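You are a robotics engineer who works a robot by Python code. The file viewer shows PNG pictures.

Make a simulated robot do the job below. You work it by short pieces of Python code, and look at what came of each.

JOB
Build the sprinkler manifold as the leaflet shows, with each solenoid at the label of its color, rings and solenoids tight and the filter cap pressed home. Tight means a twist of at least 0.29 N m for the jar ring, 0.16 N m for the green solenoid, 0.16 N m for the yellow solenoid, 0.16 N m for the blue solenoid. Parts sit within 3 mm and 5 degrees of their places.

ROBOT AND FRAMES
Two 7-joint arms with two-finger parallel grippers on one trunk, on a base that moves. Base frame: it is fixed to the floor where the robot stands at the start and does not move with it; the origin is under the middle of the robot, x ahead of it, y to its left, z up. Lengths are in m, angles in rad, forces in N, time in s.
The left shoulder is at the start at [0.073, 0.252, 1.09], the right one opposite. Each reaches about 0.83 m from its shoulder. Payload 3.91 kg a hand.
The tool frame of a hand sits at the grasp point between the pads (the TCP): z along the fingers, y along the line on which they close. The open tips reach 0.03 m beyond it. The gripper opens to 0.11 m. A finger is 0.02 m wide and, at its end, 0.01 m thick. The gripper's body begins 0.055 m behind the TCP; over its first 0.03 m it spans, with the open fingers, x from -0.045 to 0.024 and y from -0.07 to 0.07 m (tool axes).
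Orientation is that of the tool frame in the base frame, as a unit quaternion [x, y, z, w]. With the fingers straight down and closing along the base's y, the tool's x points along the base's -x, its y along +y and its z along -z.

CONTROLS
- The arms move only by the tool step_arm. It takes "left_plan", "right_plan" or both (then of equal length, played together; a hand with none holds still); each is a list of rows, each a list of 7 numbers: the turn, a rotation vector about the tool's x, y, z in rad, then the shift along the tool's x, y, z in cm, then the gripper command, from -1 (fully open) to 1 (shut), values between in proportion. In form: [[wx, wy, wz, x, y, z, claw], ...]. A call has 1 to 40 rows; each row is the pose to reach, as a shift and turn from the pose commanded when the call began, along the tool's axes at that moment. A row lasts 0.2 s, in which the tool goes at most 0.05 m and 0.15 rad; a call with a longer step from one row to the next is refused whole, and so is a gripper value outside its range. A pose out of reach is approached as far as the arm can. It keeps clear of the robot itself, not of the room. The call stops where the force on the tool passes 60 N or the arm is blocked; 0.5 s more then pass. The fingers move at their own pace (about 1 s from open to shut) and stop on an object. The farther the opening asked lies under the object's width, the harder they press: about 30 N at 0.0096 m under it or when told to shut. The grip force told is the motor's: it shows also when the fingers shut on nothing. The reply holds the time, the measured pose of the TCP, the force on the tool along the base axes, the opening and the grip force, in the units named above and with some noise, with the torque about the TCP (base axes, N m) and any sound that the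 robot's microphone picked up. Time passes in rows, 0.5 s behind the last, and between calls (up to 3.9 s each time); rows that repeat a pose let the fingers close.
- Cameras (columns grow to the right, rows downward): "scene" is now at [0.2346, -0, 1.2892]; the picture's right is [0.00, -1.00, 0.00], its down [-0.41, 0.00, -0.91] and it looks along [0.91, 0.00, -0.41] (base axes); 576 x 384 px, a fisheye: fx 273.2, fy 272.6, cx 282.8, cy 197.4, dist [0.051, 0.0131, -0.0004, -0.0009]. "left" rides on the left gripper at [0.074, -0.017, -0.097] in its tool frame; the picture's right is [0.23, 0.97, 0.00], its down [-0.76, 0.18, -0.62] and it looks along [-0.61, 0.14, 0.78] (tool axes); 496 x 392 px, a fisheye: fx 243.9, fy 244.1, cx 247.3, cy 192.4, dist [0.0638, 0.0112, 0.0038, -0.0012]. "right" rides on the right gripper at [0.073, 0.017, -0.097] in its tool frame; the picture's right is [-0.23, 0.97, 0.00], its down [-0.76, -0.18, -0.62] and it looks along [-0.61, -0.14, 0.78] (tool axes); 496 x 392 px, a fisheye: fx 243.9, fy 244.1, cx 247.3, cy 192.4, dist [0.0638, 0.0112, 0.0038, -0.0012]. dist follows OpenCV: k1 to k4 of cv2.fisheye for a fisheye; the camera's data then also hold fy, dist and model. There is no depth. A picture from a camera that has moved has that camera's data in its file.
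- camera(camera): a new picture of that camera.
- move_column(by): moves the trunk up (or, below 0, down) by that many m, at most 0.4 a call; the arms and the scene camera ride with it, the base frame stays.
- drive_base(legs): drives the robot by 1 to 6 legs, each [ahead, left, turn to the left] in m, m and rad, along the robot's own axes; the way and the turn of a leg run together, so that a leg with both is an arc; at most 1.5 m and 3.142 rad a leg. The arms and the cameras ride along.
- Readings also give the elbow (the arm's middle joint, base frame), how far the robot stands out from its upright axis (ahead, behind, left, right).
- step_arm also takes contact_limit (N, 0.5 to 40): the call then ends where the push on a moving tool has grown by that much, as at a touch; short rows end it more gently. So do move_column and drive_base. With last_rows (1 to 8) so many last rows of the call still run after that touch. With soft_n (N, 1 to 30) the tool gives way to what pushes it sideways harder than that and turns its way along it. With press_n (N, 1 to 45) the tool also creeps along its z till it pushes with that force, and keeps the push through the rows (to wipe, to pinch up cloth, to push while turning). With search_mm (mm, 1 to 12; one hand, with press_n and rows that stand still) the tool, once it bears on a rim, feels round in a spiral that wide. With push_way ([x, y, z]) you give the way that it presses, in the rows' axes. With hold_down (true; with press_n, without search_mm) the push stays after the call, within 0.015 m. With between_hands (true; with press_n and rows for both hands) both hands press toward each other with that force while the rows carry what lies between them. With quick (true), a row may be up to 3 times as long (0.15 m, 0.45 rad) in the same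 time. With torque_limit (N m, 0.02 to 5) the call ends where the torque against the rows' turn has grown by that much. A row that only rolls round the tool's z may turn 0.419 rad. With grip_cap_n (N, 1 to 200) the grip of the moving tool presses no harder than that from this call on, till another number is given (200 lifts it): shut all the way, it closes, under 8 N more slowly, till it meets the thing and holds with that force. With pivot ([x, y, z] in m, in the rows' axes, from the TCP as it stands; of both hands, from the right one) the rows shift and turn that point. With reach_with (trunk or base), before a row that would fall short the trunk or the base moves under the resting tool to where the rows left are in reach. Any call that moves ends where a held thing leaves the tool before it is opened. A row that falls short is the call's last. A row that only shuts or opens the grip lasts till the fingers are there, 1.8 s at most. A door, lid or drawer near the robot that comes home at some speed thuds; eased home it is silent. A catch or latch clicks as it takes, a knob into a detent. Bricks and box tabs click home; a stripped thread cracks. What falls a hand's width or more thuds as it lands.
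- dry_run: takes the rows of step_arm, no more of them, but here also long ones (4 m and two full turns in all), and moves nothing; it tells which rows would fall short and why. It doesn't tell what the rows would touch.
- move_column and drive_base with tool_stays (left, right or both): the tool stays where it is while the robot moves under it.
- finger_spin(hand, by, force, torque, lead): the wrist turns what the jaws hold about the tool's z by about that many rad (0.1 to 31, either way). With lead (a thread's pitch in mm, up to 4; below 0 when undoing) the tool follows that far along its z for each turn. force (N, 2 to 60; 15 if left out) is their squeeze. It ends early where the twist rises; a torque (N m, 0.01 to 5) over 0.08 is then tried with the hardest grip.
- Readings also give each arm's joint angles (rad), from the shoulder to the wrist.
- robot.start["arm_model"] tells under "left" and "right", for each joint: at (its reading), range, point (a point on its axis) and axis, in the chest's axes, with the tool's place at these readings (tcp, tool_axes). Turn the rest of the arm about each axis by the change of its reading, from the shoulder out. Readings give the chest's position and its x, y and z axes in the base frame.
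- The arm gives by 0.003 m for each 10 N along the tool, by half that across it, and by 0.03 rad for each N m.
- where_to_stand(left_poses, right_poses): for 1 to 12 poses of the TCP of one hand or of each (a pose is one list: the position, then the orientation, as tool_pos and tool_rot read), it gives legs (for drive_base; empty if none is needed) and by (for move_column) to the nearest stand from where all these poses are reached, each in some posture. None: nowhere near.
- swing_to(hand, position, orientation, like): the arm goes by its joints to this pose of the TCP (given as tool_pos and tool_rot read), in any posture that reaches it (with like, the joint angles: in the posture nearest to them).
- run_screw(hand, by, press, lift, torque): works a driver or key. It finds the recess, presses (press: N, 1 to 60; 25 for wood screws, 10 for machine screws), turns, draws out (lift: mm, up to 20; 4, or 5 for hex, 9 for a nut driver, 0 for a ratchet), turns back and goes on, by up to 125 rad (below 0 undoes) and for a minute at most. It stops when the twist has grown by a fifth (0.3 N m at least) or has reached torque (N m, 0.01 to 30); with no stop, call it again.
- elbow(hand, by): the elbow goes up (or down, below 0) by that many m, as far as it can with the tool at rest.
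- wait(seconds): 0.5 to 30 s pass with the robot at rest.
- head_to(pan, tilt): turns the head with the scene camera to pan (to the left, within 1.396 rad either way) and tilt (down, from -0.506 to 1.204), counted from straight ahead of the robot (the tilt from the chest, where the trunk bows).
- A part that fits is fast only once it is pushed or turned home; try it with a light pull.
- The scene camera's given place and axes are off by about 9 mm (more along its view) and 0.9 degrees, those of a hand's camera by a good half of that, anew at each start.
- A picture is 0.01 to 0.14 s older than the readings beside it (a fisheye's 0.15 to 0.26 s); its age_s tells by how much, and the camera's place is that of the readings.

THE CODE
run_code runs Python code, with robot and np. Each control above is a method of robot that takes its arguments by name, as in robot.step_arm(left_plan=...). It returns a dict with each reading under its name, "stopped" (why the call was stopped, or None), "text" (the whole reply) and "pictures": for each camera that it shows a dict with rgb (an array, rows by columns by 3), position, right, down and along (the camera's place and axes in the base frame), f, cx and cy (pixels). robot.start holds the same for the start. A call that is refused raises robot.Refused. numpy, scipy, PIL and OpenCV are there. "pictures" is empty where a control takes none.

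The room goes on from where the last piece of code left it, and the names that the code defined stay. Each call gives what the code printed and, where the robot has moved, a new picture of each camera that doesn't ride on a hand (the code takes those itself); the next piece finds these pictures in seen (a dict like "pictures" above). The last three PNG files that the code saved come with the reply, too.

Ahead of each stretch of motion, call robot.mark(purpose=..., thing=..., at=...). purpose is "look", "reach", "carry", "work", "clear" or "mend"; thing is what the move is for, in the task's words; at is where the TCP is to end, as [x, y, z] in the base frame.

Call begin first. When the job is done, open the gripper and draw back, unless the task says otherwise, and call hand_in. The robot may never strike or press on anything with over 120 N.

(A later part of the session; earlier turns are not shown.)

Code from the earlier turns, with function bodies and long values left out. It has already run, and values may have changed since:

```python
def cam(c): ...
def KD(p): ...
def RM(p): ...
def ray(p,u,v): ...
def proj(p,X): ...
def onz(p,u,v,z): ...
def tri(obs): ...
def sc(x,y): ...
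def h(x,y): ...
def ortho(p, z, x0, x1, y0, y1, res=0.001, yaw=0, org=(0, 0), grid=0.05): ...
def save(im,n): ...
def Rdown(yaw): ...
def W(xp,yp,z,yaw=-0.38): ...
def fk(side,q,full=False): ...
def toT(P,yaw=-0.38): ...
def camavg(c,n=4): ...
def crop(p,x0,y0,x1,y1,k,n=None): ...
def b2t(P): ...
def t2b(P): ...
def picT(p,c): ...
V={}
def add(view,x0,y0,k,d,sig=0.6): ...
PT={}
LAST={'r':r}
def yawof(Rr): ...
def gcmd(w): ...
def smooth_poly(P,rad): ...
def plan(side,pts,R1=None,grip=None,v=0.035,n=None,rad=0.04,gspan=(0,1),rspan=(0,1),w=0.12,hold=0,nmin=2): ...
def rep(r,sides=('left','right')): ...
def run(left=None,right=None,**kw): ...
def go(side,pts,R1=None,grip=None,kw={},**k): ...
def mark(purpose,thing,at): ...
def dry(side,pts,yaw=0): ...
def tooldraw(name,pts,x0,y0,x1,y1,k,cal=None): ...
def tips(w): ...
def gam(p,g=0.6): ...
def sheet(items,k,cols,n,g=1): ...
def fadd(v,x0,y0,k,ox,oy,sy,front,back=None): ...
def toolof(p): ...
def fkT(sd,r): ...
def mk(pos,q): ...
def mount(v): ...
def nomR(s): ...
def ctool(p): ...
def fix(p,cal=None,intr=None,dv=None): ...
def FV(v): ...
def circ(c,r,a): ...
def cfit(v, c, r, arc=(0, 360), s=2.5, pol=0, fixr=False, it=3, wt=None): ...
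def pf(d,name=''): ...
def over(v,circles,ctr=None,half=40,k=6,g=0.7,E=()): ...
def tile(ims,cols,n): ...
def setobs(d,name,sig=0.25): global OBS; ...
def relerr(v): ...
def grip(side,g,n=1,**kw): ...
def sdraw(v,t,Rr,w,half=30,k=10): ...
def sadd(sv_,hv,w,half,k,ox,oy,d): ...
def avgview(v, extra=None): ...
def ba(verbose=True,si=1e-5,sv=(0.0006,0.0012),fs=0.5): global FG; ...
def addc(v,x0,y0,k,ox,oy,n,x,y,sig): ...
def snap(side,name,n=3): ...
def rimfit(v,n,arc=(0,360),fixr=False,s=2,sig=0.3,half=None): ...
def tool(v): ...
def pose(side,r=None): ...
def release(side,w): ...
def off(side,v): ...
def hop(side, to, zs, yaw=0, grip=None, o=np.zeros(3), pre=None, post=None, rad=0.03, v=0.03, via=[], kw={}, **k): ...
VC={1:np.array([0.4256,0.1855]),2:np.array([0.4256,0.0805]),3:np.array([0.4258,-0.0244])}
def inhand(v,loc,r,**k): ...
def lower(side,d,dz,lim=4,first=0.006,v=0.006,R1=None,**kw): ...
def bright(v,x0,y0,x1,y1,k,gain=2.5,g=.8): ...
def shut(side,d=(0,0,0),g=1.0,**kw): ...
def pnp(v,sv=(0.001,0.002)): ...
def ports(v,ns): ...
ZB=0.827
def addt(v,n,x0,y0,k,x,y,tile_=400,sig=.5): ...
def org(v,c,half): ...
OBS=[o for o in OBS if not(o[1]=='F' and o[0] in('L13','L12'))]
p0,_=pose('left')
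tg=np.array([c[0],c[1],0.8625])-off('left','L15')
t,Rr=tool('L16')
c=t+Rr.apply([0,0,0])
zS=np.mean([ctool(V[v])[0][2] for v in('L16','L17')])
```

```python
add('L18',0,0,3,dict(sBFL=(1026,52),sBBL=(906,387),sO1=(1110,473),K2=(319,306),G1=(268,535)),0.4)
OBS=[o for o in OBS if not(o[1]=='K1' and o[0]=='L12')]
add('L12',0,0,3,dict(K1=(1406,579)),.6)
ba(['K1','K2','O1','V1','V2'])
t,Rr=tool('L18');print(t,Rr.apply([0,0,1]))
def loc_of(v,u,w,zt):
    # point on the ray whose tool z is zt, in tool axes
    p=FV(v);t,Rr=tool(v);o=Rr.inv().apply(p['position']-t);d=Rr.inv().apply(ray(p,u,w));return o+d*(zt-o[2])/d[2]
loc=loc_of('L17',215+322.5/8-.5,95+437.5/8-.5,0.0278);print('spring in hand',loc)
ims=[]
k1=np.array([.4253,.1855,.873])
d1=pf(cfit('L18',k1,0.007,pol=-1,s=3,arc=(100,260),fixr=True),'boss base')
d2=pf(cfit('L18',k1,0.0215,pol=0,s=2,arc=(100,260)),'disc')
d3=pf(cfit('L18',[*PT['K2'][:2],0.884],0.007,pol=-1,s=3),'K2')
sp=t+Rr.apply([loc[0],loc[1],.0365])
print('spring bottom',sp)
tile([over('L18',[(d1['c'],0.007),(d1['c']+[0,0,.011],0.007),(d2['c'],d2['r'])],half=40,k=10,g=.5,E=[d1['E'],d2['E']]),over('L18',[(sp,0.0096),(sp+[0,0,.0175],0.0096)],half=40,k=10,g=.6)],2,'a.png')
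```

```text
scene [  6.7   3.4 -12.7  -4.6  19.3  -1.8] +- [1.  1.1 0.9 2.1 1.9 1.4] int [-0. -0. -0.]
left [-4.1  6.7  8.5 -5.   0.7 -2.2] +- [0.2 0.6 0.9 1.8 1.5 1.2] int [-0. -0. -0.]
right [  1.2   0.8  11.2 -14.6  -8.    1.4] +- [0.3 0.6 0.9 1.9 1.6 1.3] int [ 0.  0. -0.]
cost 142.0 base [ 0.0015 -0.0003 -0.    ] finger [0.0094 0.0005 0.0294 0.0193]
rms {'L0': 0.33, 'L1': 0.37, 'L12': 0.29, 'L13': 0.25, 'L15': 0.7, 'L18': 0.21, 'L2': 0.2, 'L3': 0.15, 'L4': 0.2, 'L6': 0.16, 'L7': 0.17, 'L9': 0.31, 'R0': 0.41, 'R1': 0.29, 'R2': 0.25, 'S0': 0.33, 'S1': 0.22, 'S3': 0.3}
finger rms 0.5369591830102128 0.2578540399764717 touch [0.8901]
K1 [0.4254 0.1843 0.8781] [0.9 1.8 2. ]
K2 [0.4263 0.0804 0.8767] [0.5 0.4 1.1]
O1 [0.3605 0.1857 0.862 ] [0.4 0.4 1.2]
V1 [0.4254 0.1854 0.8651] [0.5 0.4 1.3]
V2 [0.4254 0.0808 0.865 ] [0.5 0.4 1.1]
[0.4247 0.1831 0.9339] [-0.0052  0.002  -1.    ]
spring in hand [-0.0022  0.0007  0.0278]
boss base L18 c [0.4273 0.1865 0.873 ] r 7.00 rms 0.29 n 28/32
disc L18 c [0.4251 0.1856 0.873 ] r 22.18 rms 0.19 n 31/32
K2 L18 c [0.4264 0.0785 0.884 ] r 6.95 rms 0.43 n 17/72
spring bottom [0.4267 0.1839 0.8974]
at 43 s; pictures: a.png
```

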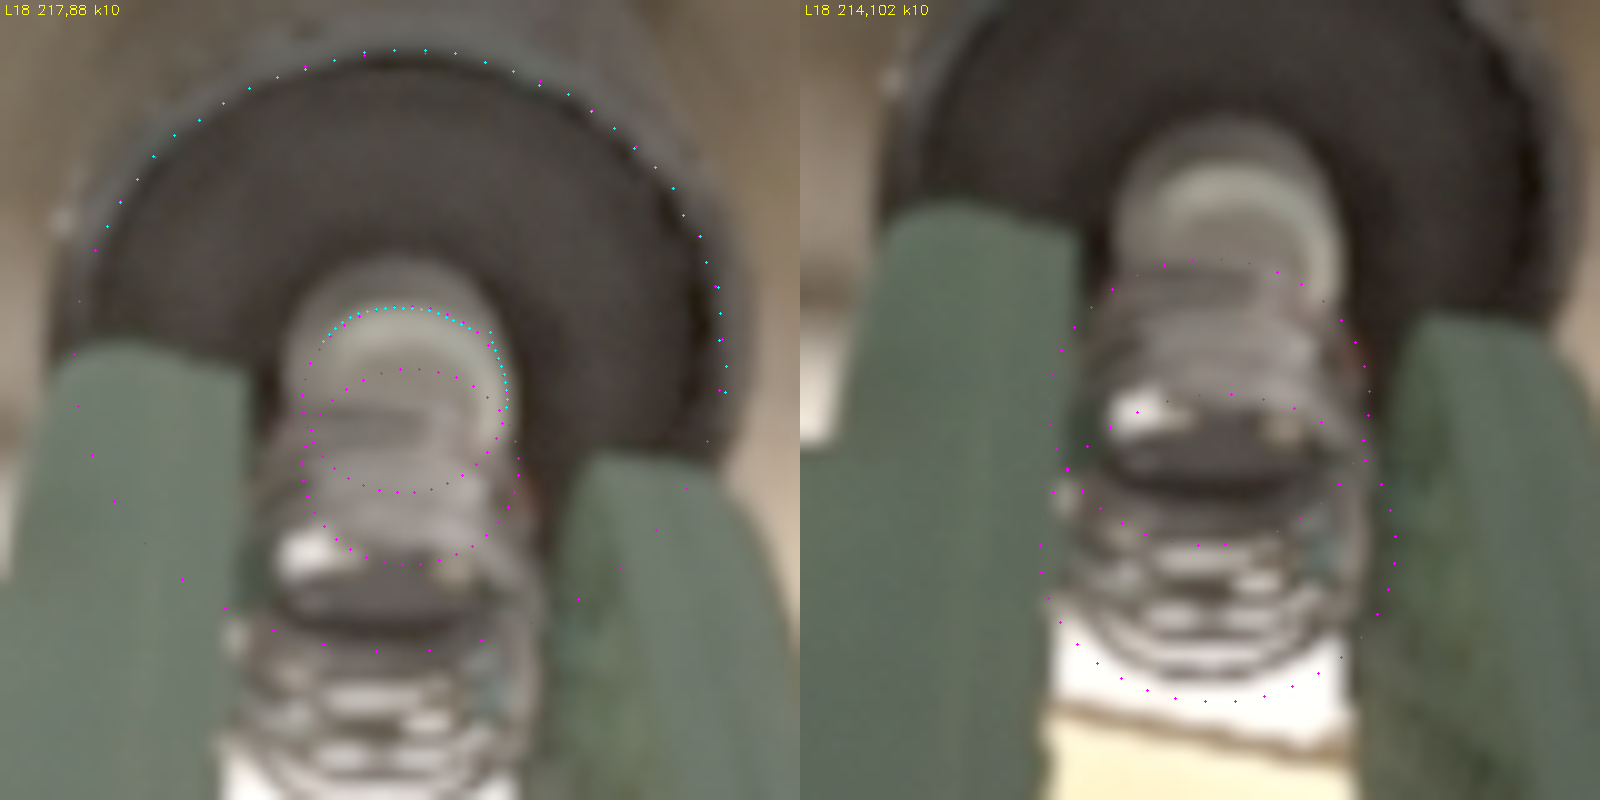

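```python
ims=[]
for z in(0.867,0.870):
    k1=np.array([.4253,.1855,z])
    d1=pf(cfit('L18',k1,0.007,pol=-1,s=1.8,arc=(95,265),fixr=False),'boss base')
    ims.append(over('L18',[(d1['c'],d1['r']),(d1['c']+[0,0,.009],0.007)],half=25,k=16,g=.5,E=[d1['E']]))
for v,n in(('L18','K2'),('L12','K2'),('L12','K1'),('L9','K1')):
    d=pf(cfit(v,PT[n],0.0068,pol=0,s=2),n);ims.append(over(v,[(d['c'],d['r']),(d['c']-[0,0,.011],0.0215)],half=40,k=10,g=.5,E=[d['E']]))
tile(ims,2,'a.png')
```

```text
boss base L18 c [0.4267 0.1858 0.867 ] r 7.42 rms 0.14 n 33/34
boss base L18 c [0.4255 0.1854 0.87  ] r 7.30 rms 0.12 n 33/34
K2 L18 c [0.4266 0.0802 0.8767] r 7.25 rms 0.14 n 72/72
K2 L12 c [0.4262 0.0821 0.8767] r 7.37 rms 0.15 n 72/72
K1 L12 c [0.4252 0.1854 0.8781] r 7.57 rms 0.29 n 72/72
K1 L9 c [0.4255 0.1854 0.8781] r 7.35 rms 0.14 n 67/72
at 43 s; pictures: none, as the robot has not moved
```

```python
lower('left',(0.0002,0.0022),0.032,lim=3)
snap('left','L19');print(ctool(V['L19'])[0])
tile([bright('L18',205,85,310,190,7,2),bright('L19',205,85,310,190,7,2)],2,'b.png')
```

```text
left p [0.4244 0.1854 0.9045] yaw -0.001 tilt [-0.0067  0.0026] F [-0.2 -0.7  1. ] T [ 0.02 -0.02 -0.02] w 0.0184 gf 13.8 q [2.1, 0.826, -1.609, 2.15, 1.564, -1.545, 1.323]
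   {'stopped': "stopped in row 8 (left hand): the force on the tool changed by as much as was asked; the commanded pose now lies on the row's line, as far along as the tool got", 't': 44.8, "left joints allow a turn about the tool's z of": [4.189, -1.571], 'stopped in row 8 (left hand)': "the force on the tool changed by as much as was asked; the commanded pose now lies on the row's line, as far along as the tool got"} {}
[0.4242 0.1858 0.9043]
at 45 s; pictures: scene, b.png
```

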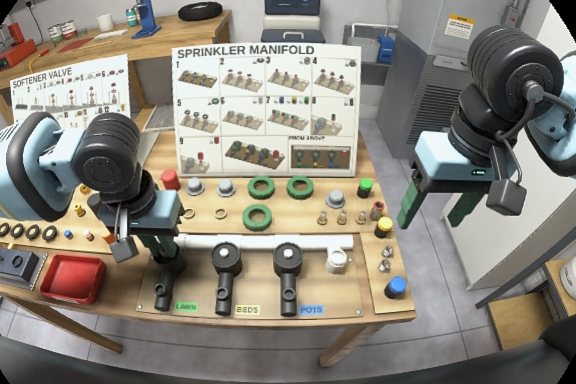

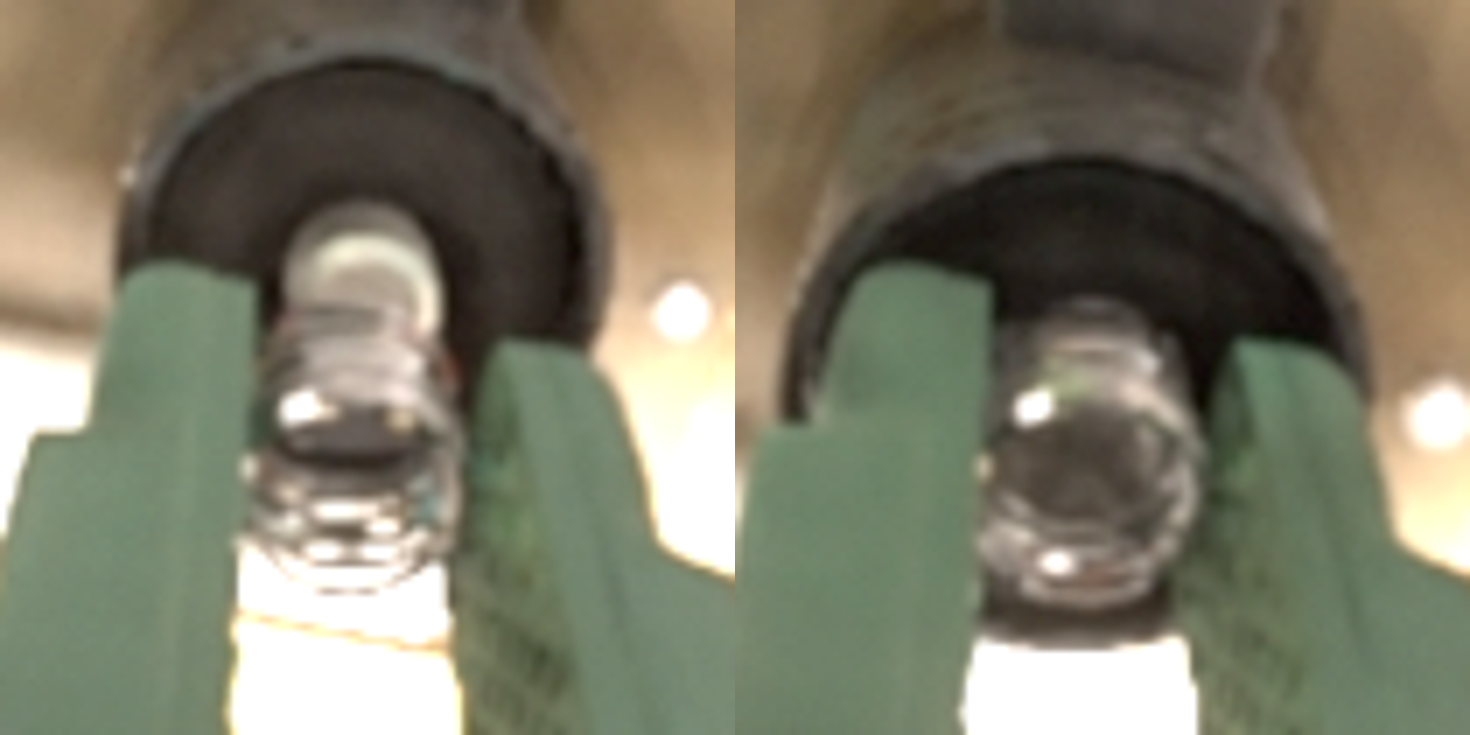

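```python
for n,a,b in(('TL',(50,42),(478,66)),('TR',(1308,47),(1130,147)),('BL',(48,945),(384,503)),('BR',(1308,950),(1035,650))):
    print(n,tri([(fix(V['S2']),170+a[0]/7-.5,168+a[1]/7-.5),(FV('S0'),170+b[0]/5-.5,130+b[1]/5-.5)])[0])
print({n:PT[n] for n in('B1','B2','B3','G1','G2','G3','cap')})
mark('clear','spring',pose('left')[0]);release('left',0.028)
p0,_=pose('left')
mark('reach','spring',[*PT['Sp2'][:2],0.8625])
lp=plan('left',[[p0[0],p0[1],0.955],[0.59,0.18,0.955],[0.60,0.179,0.935]],0,gcmd(0.044),n=11,gspan=(.3,.9),rad=.03)
rp=plan('right',[[0.444,-0.214,0.94],[0.4464,-0.2144,0.90]],0,gcmd(0.032),n=11,gspan=(0,.6))
run(lp,rp)
snap('right','R5');snap('left','L20')
crop(gam(V['R5'],.8),0,0,496,280,3,'a.png');crop(gam(V['L20'],.8),0,0,496,280,3,'b.png')
```

```text
TL [0.8097 0.2301 1.0848]
TR [ 0.8053 -0.1895  1.0865]
BL [0.6486 0.2219 0.8349]
BR [ 0.6496 -0.1868  0.8379]
{'B1': array([0.6125, 0.1772, 0.8498]), 'B2': array([0.6091, 0.1067, 0.8481]), 'B3': array([ 0.578 , -0.1294,  0.8479]), 'G1': array([0.5277, 0.0329, 0.8421]), 'G2': array([0.6086, 0.0284, 0.8431]), 'G3': array([ 0.6099, -0.0557,  0.8425]), 'cap': array([0.6186, 0.2327, 0.8677])}
left p [0.4244 0.1854 0.9044] yaw -0.001 tilt [-0.0067  0.0026] F [ 0.5 -1.   1.4] T [-0.06  0.03  0.01] w 0.0282 gf 0.1 q [2.1, 0.826, -1.609, 2.15, 1.564, -1.545, 1.323]
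   {'stopped': None, 't': 45.3, "left joints allow a turn about the tool's z of": [4.189, -1.571]} {'left_mean force': [-0.01, -0.02, -0.08], 'right_mean force': [-0.26, 0.04, 0.03]}
left p [0.6003 0.1781 0.9353] yaw -0.004 tilt [0.0039 0.0009] F [ 0.3 -0.3  0. ] T [ 0.01 -0.    0.01] w 0.0441 gf 0.0 q [2.122, 0.524, -1.559, 1.382, 1.592, -1.604, 0.857]
right p [ 0.447  -0.2152  0.9004] yaw -0.001 tilt [-0.0015 -0.0024] F [-0.4 -0.6 -0.3] T [-0.02 -0.03 -0.03] w 0.0316 gf 0.2 q [2.063, 0.878, -1.583, 2.084, -1.599, 1.557, -1.936]
   {'stopped': None, 't': 47.8, "left joints allow a turn about the tool's z of": [3.84, -2.094], "right joints allow a turn about the tool's z of": [4.887, -1.047]} {}
at 48 s; pictures: scene, a.png, b.png
```

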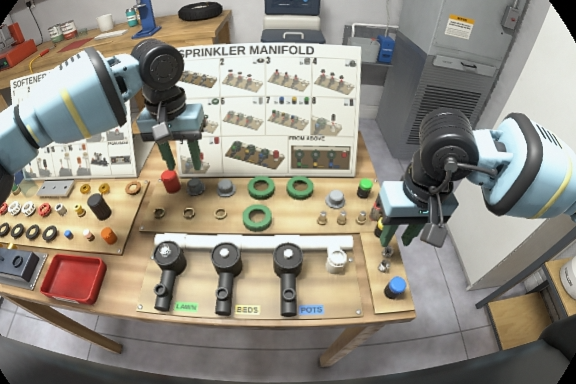

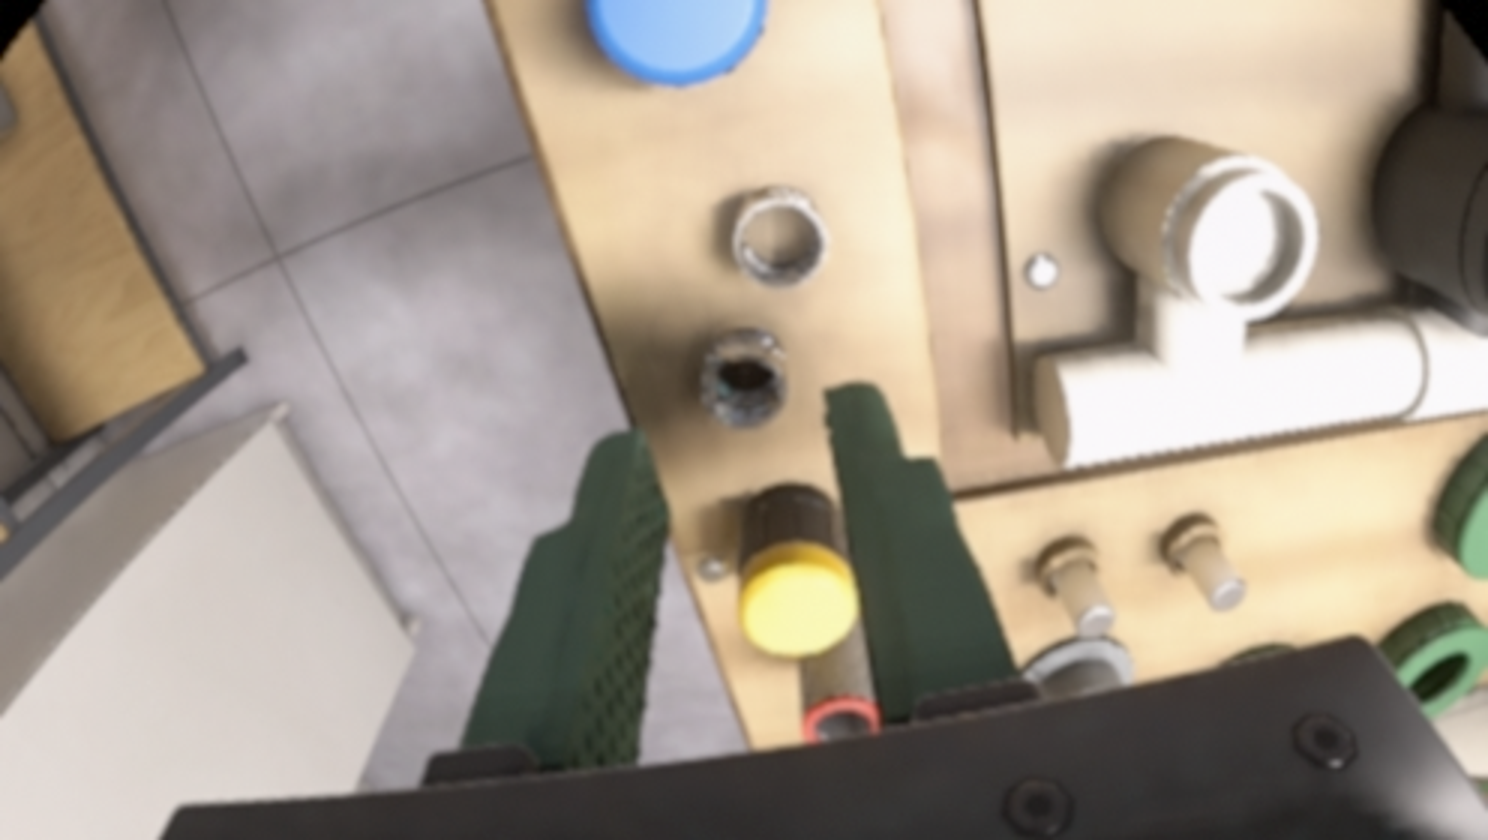

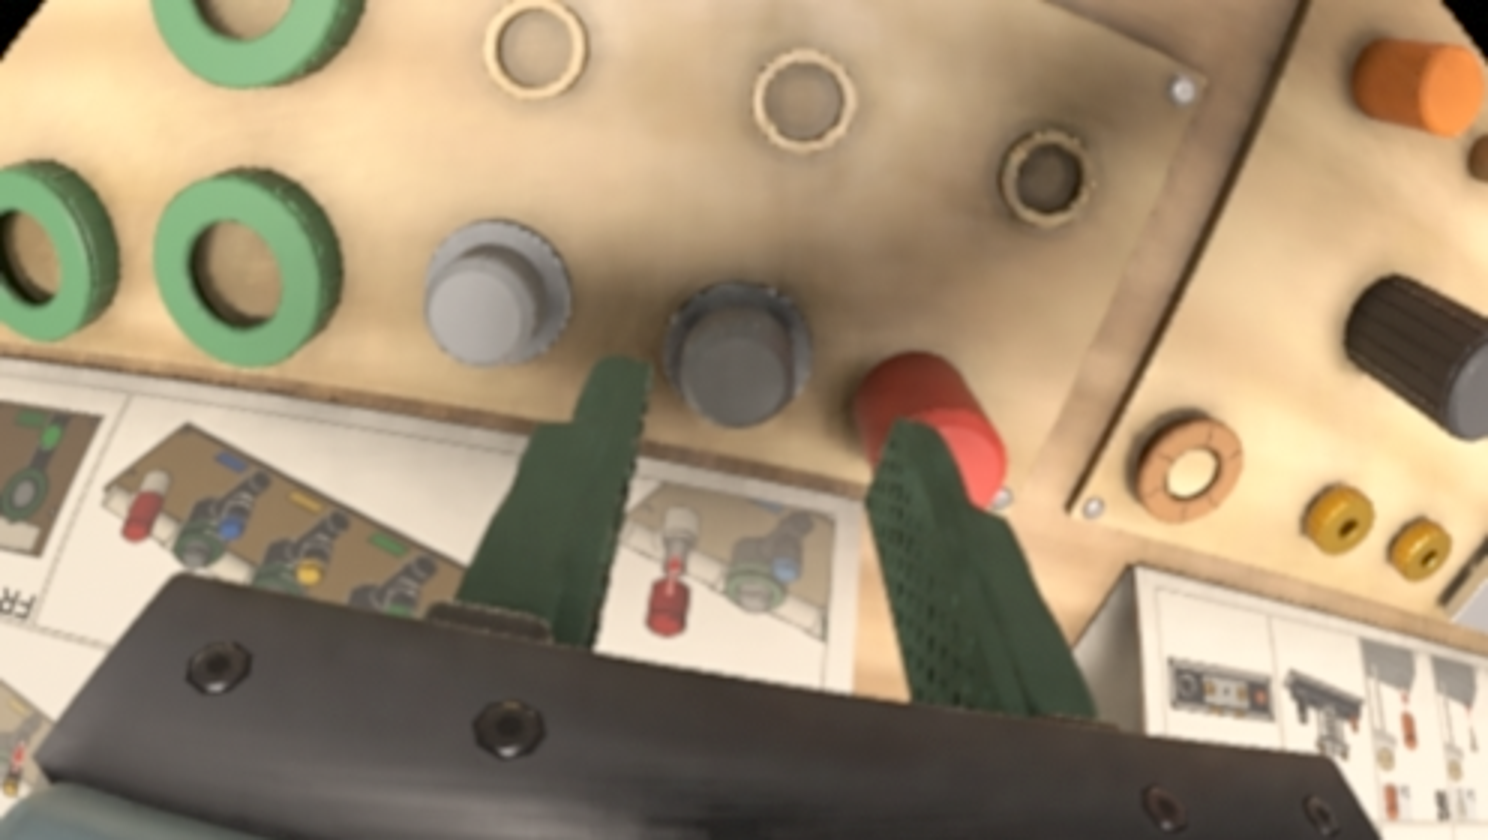

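```python
add('R5',0,0,3,dict(sBBR=(1041,269),Sp2=(743,377),Sp3=(780,236),F=(1252,239),P1=(1229,594),P2=(1097,616),yel=(797,610),sT2=(711,567)),0.45)
add('R2',0,0,3,dict(sT2=(741,479)),.4)
fadd('R5',0,0,3,0,0,-1,(644,428),(670,517));fadd('R5',0,0,3,0,0,1,(823,390))
add('L20',0,0,3,dict(sTFL=(1183,89),sO2=(1093,508),B1=(733,381),B2=(479,317),G2=(237,273)),0.45)
OBS=[o if o[0]!='L15' else (*o[:4],1.2) for o in OBS]
ba(['Sp2','Sp3','F','yel','B1','B2','G2','K2'])
t,Rr=tool('R5');print(t,Rr.apply([0,0,1]))
c=onz(FV('R5'),743/3-.33,377/3-.33,ZB+0.0087);print(c)
tg=np.array([c[0],c[1],0.863])-off('right','R5')
go('right',[tg+[0,0,0.022],tg],0,kw=dict(contact_limit=5),v=0.012,rad=0.005,rspan=(0,0.5))
snap('right','R6');t,Rr=tool('R6');print(t)
c=t.copy();c[2]=ZB
tile([over('R6',[(c,0.0096),(c+[0,0,.0175],0.0096)],half=40,k=10,g=0.7)],1,'a.png')
```

```text
scene [  6.6   3.1 -12.7  -5.4  19.9  -1.4] +- [1.  1.1 0.9 2.  1.9 1.4] int [-0. -0. -0.]
left [-4.1  6.8  8.5 -4.3  0.8 -1.3] +- [0.2 0.6 0.9 1.8 1.5 1.1] int [ 0. -0. -0.]
right [  1.3   0.9  11.  -13.8  -8.4   1.5] +- [0.3 0.6 0.9 1.9 1.6 1.3] int [ 0.  0. -0.]
cost 163.8 base [ 0.0015 -0.0002  0.0001] finger [0.0095 0.0006 0.0293 0.0188]
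rms {'L0': 0.35, 'L1': 0.38, 'L12': 0.31, 'L13': 0.28, 'L15': 1.09, 'L18': 0.19, 'L2': 0.26, 'L20': 0.42, 'L3': 0.18, 'L4': 0.2, 'L6': 0.16, 'L7': 0.18, 'L9': 0.28, 'R0': 0.43, 'R1': 0.3, 'R2': 0.27, 'R5': 0.17, 'S0': 0.34, 'S1': 0.23, 'S3': 0.29}
finger rms 0.5767065629577087 0.2560279842433827 touch [0.973]
 out ('L15', 'G1') [-0.4092 -2.0998]
 out ('L15', 'B1') [-2.0219 -1.5518]
B1 [0.6144 0.1768 0.8481] [1.  0.5 1.7]
B2 [0.6097 0.1066 0.8477] [0.7 0.4 1.2]
F [ 0.4241 -0.1105  0.8622] [0.6 0.5 1.3]
G2 [0.6091 0.0286 0.8417] [0.7 0.5 1.2]
K2 [0.4264 0.0803 0.8764] [0.5 0.4 1.1]
Sp2 [ 0.4464 -0.2149  0.8363] [0.6 0.5 1.3]
Sp3 [ 0.4165 -0.2001  0.8368] [0.5 0.5 1.3]
yel [ 0.4936 -0.2132  0.8639] [0.7 0.5 1.2]
[ 0.4467 -0.2145  0.9008] [-0.0039 -0.0025 -1.    ]
[ 0.4465 -0.215   0.8357]
right p [ 0.4456 -0.213   0.8627] yaw 0.001 tilt [-0.0015 -0.0024] F [ 0.  -0.1 -0.4] T [-0.02  0.01 -0.01] w 0.0316 gf 0.1 q [1.99, 0.873, -1.618, 2.072, -1.684, 1.497, -1.937]
   {'stopped': None, 't': 49.8, "right joints allow a turn about the tool's z of": [4.887, -1.047]} {}
[ 0.4462 -0.213   0.862 ]
at 50 s; pictures: scene, a.png
```

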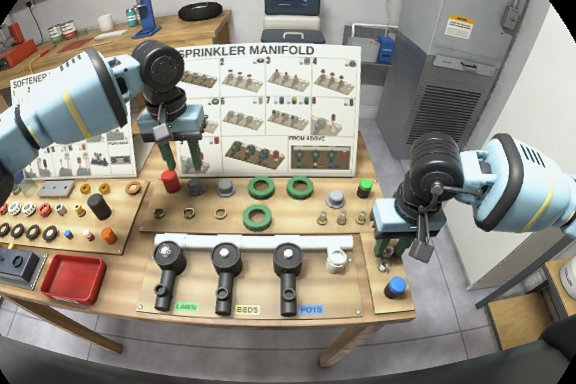

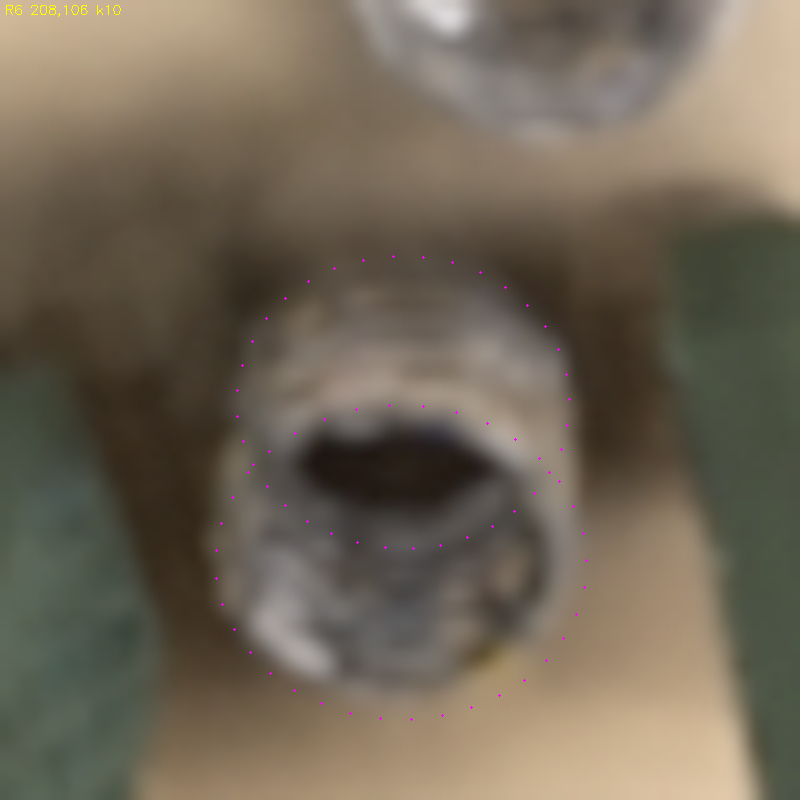

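```python
dry('right',[[.446,-.213,.945],[.426,.08,.945],[.426,.08,.90],[.36,.08,.92],[.36,.1855,.94],[.36,.1855,.90]])
shut('right',grip_cap_n=15)
snap('right','R7');zS=np.mean([ctool(V[v])[0][2] for v in('R6','R7')]);print(zS)
assert 0.016<LAST['r']['right_grip_width']<0.021 and LAST['r']['right_gripper_force']>8
mark('carry','spring',[*VC[2],0.9035])
hop('right',[0.4265,0.0805,0.931],0.945,0,v=0.035)
snap('right','R8');ports('R8',['O2'])
crop(gam(V['R8'],.7),0,0,496,280,3,'a.png')
tile([bright('R7',205,100,290,195,8,2),bright('R8',205,100,290,195,8,2)],2,'b.png')
```

```text
right hand would fall short: row 5, 6 (row 5: the arm would meet the robot's body; short by 0.019 m and 0.0 rad; the last pose is in reach with the trunk moved by 0.05 m; with reach_with the robot looks for a place from which the rows are in reach)
right p [ 0.4457 -0.2134  0.8628] yaw -0.001 tilt [-0.0009  0.0039] F [-0.1  0.2  0.2] T [ 0.01  0.02 -0.01] w 0.0179 gf 14.2 q [1.986, 0.878, -1.614, 2.073, -1.684, 1.492, -1.939]
   {'stopped': None, 't': 51.0, "right joints allow a turn about the tool's z of": [4.887, -1.047]} {'left_mean force': [-0.05, 0.05, -0.01], 'right_mean force': [0.22, 0.02, -0.14]}
0.8620089756813567
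right p [0.4267 0.0799 0.9295] yaw 0.001 tilt [ 0.0048 -0.003 ] F [ 0.3 -0.4 -1.2] T [-0.03  0.03  0.  ] w 0.0179 gf 14.0 q [2.121, 0.016, -1.569, 1.621, -1.536, 1.576, -1.538]
   {'stopped': None, 't': 54.6, "right joints allow a turn about the tool's z of": [4.538, -1.396]} {}
O2 R8 c [0.3614 0.08   0.8628] r 7.33 rms 0.00 n 72/72
at 55 s; pictures: scene, a.png, b.png
```

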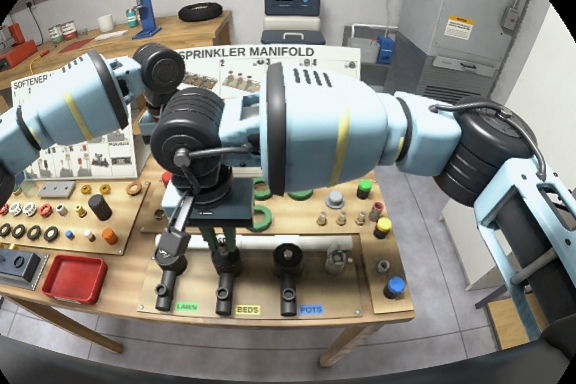

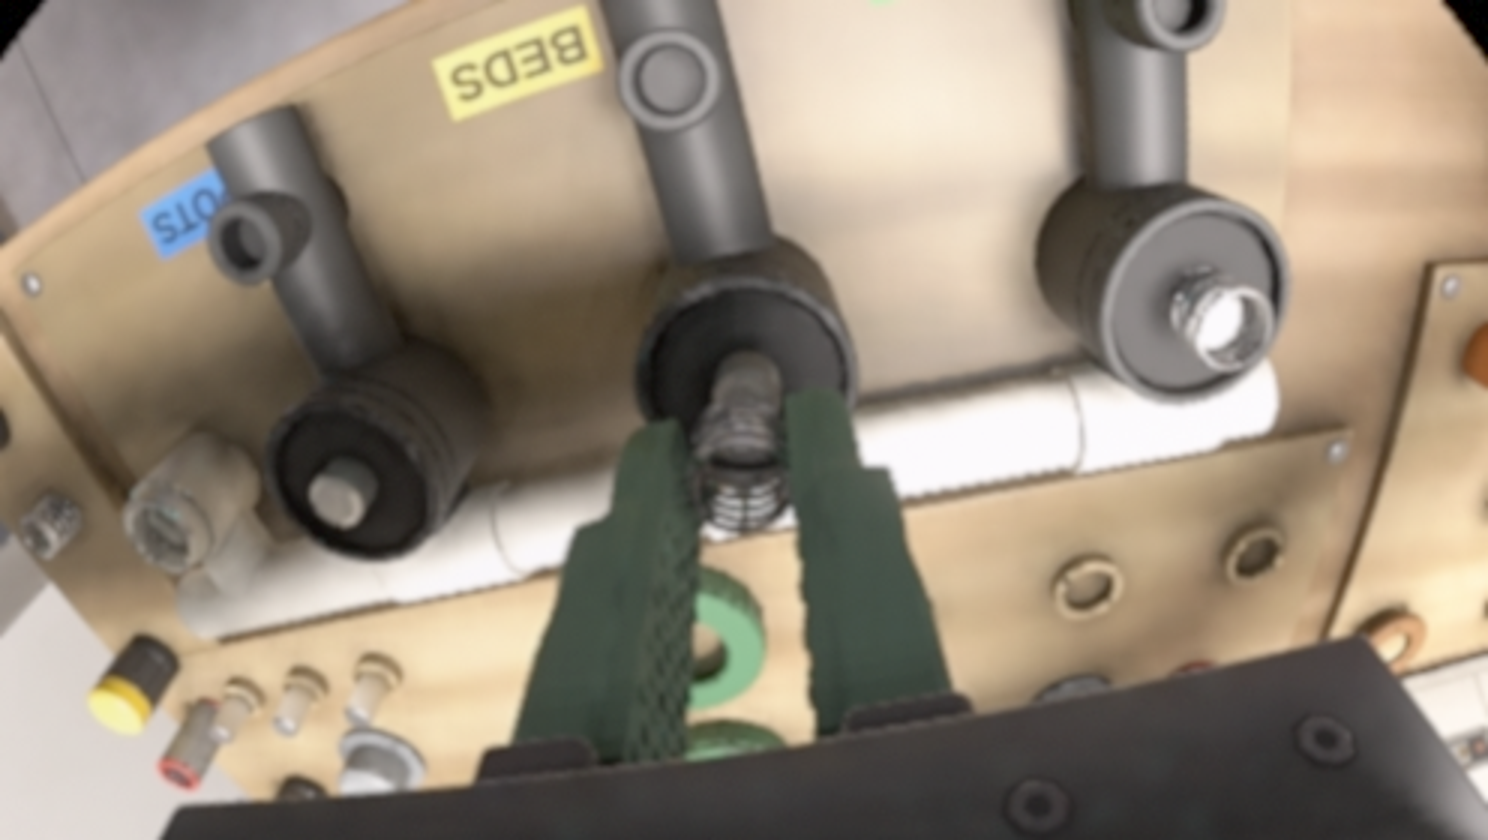

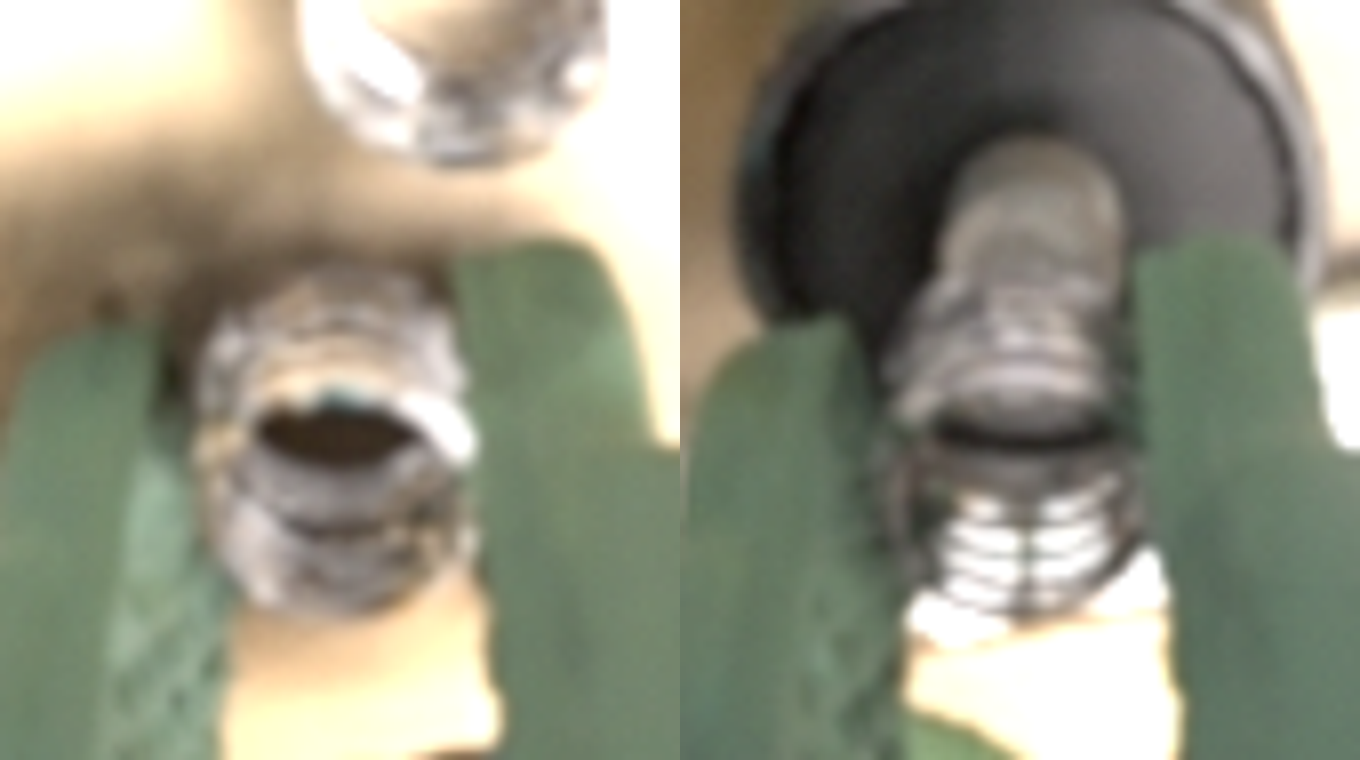

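```python
add('R8',0,0,3,dict(sBFR=(32,283),sTFL=(1336,451),sO1=(1449,286),O3=(243,243),K3=(332,497),K1=(1217,320),P1=(357,714),P2=(287,724),yel=(115,710),scr=(178,772)),0.5)
ba(['K1','K2','O2'])
t,Rr=tool('R8');print(t,Rr.apply([0,0,1]))
loc=loc_of('R7',205+337/8-.5,100+437/8-.5,0.0263);print('spring in hand',loc)
d1=pf(cfit('R8',[.4263,.0803,.8675],0.0073,pol=-1,s=2,arc=(100,260),fixr=True),'boss base')
sp=t+Rr.apply([loc[0],loc[1],.035]);print('spring bottom',sp)
tile([over('R8',[(d1['c'],0.0073)],half=40,k=10,g=.5,E=[d1['E']]),over('R8',[(sp,0.0094),(sp+[0,0,.0175],0.0094)],half=40,k=10,g=.6)],2,'a.png')
```

```text
scene [  6.3   3.  -12.7  -5.4  20.4  -1.7] +- [1.  1.1 0.9 2.  1.8 1.4] int [-0. -0. -0.]
left [-3.9  6.8  8.6 -4.  -0.1 -1.7] +- [0.2 0.6 0.8 1.7 1.4 1.1] int [ 0. -0. -0.]
right [  1.1   1.   11.  -13.5  -7.3   2.4] +- [0.2 0.6 0.9 1.9 1.4 1.2] int [ 0.  0. -0.]
cost 172.4 base [ 0.0013 -0.0003 -0.    ] finger [0.0095 0.0006 0.0293 0.0187]
rms {'L0': 0.35, 'L1': 0.38, 'L12': 0.32, 'L13': 0.27, 'L15': 1.09, 'L18': 0.2, 'L2': 0.27, 'L20': 0.43, 'L3': 0.19, 'L4': 0.2, 'L6': 0.18, 'L7': 0.18, 'L9': 0.32, 'R0': 0.43, 'R1': 0.3, 'R2': 0.28, 'R5': 0.19, 'R8': 0.3, 'S0': 0.34, 'S1': 0.23, 'S3': 0.29}
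finger rms 0.5815690809424384 0.25862330438187203 touch [0.9164]
 out ('L15', 'G1') [-0.3109 -2.1266]
 out ('L15', 'B1') [-1.9696 -1.4894]
K1 [0.4268 0.1871 0.8756] [0.8 1.2 1.7]
K2 [0.4265 0.0802 0.8764] [0.5 0.4 1.1]
O2 [0.3606 0.0806 0.8626] [0.4 0.3 1.1]
[0.426  0.0801 0.9299] [ 0.0015 -0.0015 -1.    ]
spring in hand [-0.0001 -0.0006  0.0263]
boss base R8 c [0.4264 0.0806 0.8675] r 7.30 rms 0.15 n 29/32
spring bottom [0.4262 0.0795 0.8949]
at 55 s; pictures: a.png
```

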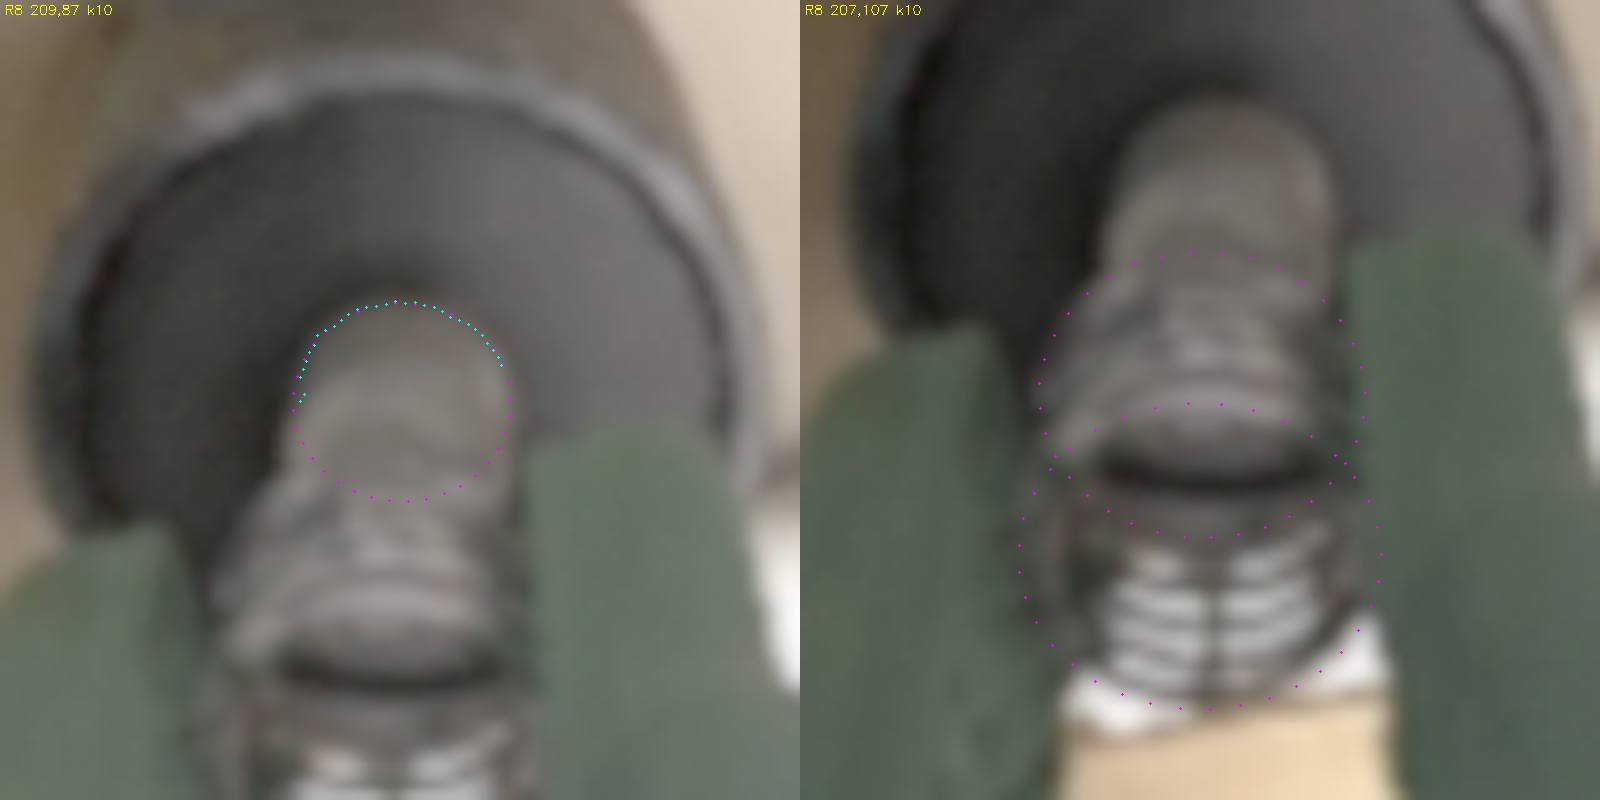

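```python
lower('right',(0.0001,0.001),0.030,lim=3)
snap('right','R9');print(ctool(V['R9'])[0])
tile([bright('R8',195,90,300,195,7,2),bright('R9',195,90,300,195,7,2)],2,'b.png')
```

```text
right p [0.4264 0.0797 0.9123] yaw 0.001 tilt [ 0.0032 -0.0054] F [ 0.9 -0.7  0.1] T [ 0.03  0.   -0.01] w 0.0178 gf 14.4 q [2.093, 0.012, -1.593, 1.62, -1.564, 1.552, -1.536]
   {'stopped': "stopped in row 6 (right hand): the force on the tool changed by as much as was asked; the commanded pose now lies on the row's line, as far along as the tool got", 't': 56.3, "right joints allow a turn about the tool's z of": [4.538, -1.396], 'stopped in row 6 (right hand)': "the force on the tool changed by as much as was asked; the commanded pose now lies on the row's line, as far along as the tool got"} {}
[0.4268 0.0802 0.9116]
at 56 s; pictures: scene, b.png
```

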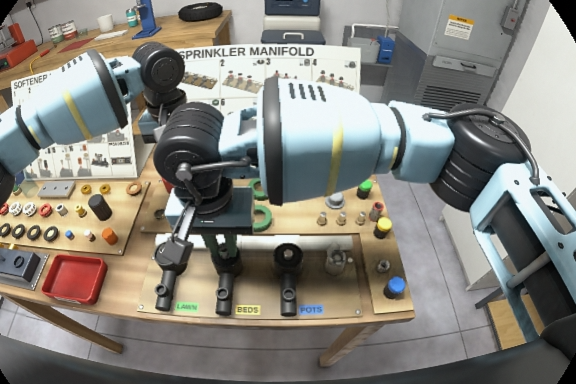

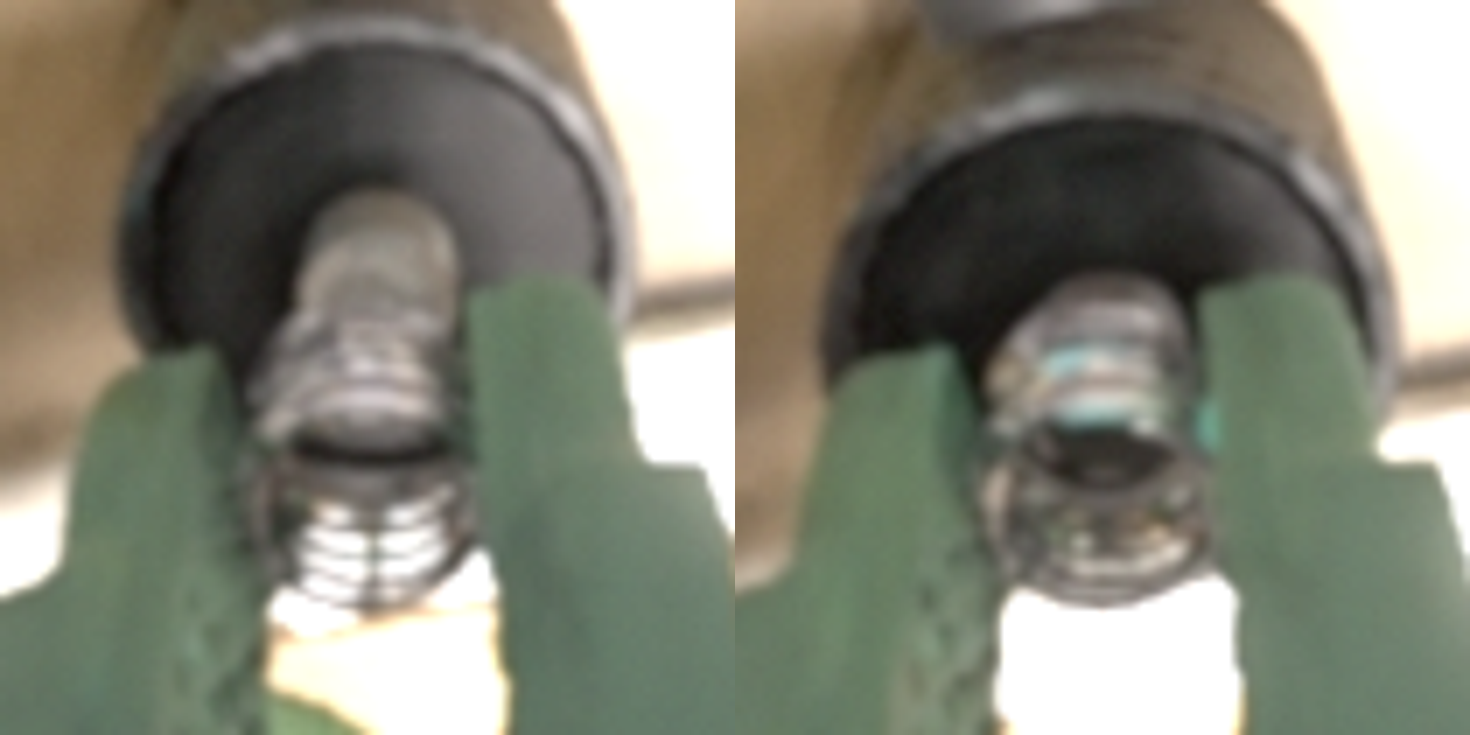

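```python
snap('right','R9',8);ports('R9',['O2','O3']);
crop(gam(V['R9'],.7),0,0,496,280,3,'a.png')
t,Rr=pnp('R9')
d2=pf(cfit('R8',[.4257,.0805,.871],0.0224,pol=1,s=2,arc=(95,265)),'rim R8')
d3=pf(cfit('R9',[.4257,.0805,.871],0.0224,pol=1,s=2,arc=(95,265)),'rim R9')
d4=pf(cfit('L19',[.4257,.1855,.871],0.0224,pol=1,s=2,arc=(110,250)),'rim L19')
l17=loc_of('L17',215+322.5/8-.5,95+437.5/8-.5,0.0278);t1,R1_=tool('L19');print('L19 spring',t1+R1_.apply([l17[0],l17[1],.0365]))
sp=t+Rr.apply([loc[0],loc[1],.035]);print('spring bottom',sp)
k=d1['c']+d3['c']-d2['c']
p=V['R9'];old=p['rgb'];p['rgb']=np.clip(old.astype(float)*2,0,255).astype(np.uint8)
tile([over('R9',[(k,0.0073),(k+[0,0,.009],0.007)],ctr=sp,half=30,k=13,g=.7),over('R9',[(sp,0.0094),(sp+[0,0,.0175],0.0094)],half=30,k=13,g=.7)],2,'b.png');p['rgb']=old;print(k)
```

```text
O2 R9 c [0.3613 0.0804 0.8626] r 7.39 rms 0.14 n 72/72
O3 R9 c [ 0.3611 -0.0255  0.8622] r 6.41 rms 0.15 n 72/72
R9 dv [-0.6  0.1 -0.7  0.4  0.3  0.6] res {'O2': [-0.0, -0.1], 'O3': [0.1, 0.0]}
  tool [0.4262 0.0804 0.9108] z [ 0.0007 -0.0049 -1.    ] yaw 0.001
rim R8 R8 c [0.4256 0.0807 0.871 ] r 22.30 rms 0.14 n 30/34
rim R9 R9 c [0.4256 0.0807 0.871 ] r 22.18 rms 0.29 n 30/34
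rim L19 L19 c [0.4261 0.1859 0.871 ] r 22.91 rms 0.15 n 25/28
L19 spring [0.4262 0.1866 0.8678]
spring bottom [0.4263 0.0797 0.8758]
[0.4264 0.0806 0.8675]
at 56 s; pictures: a.png, b.png
```

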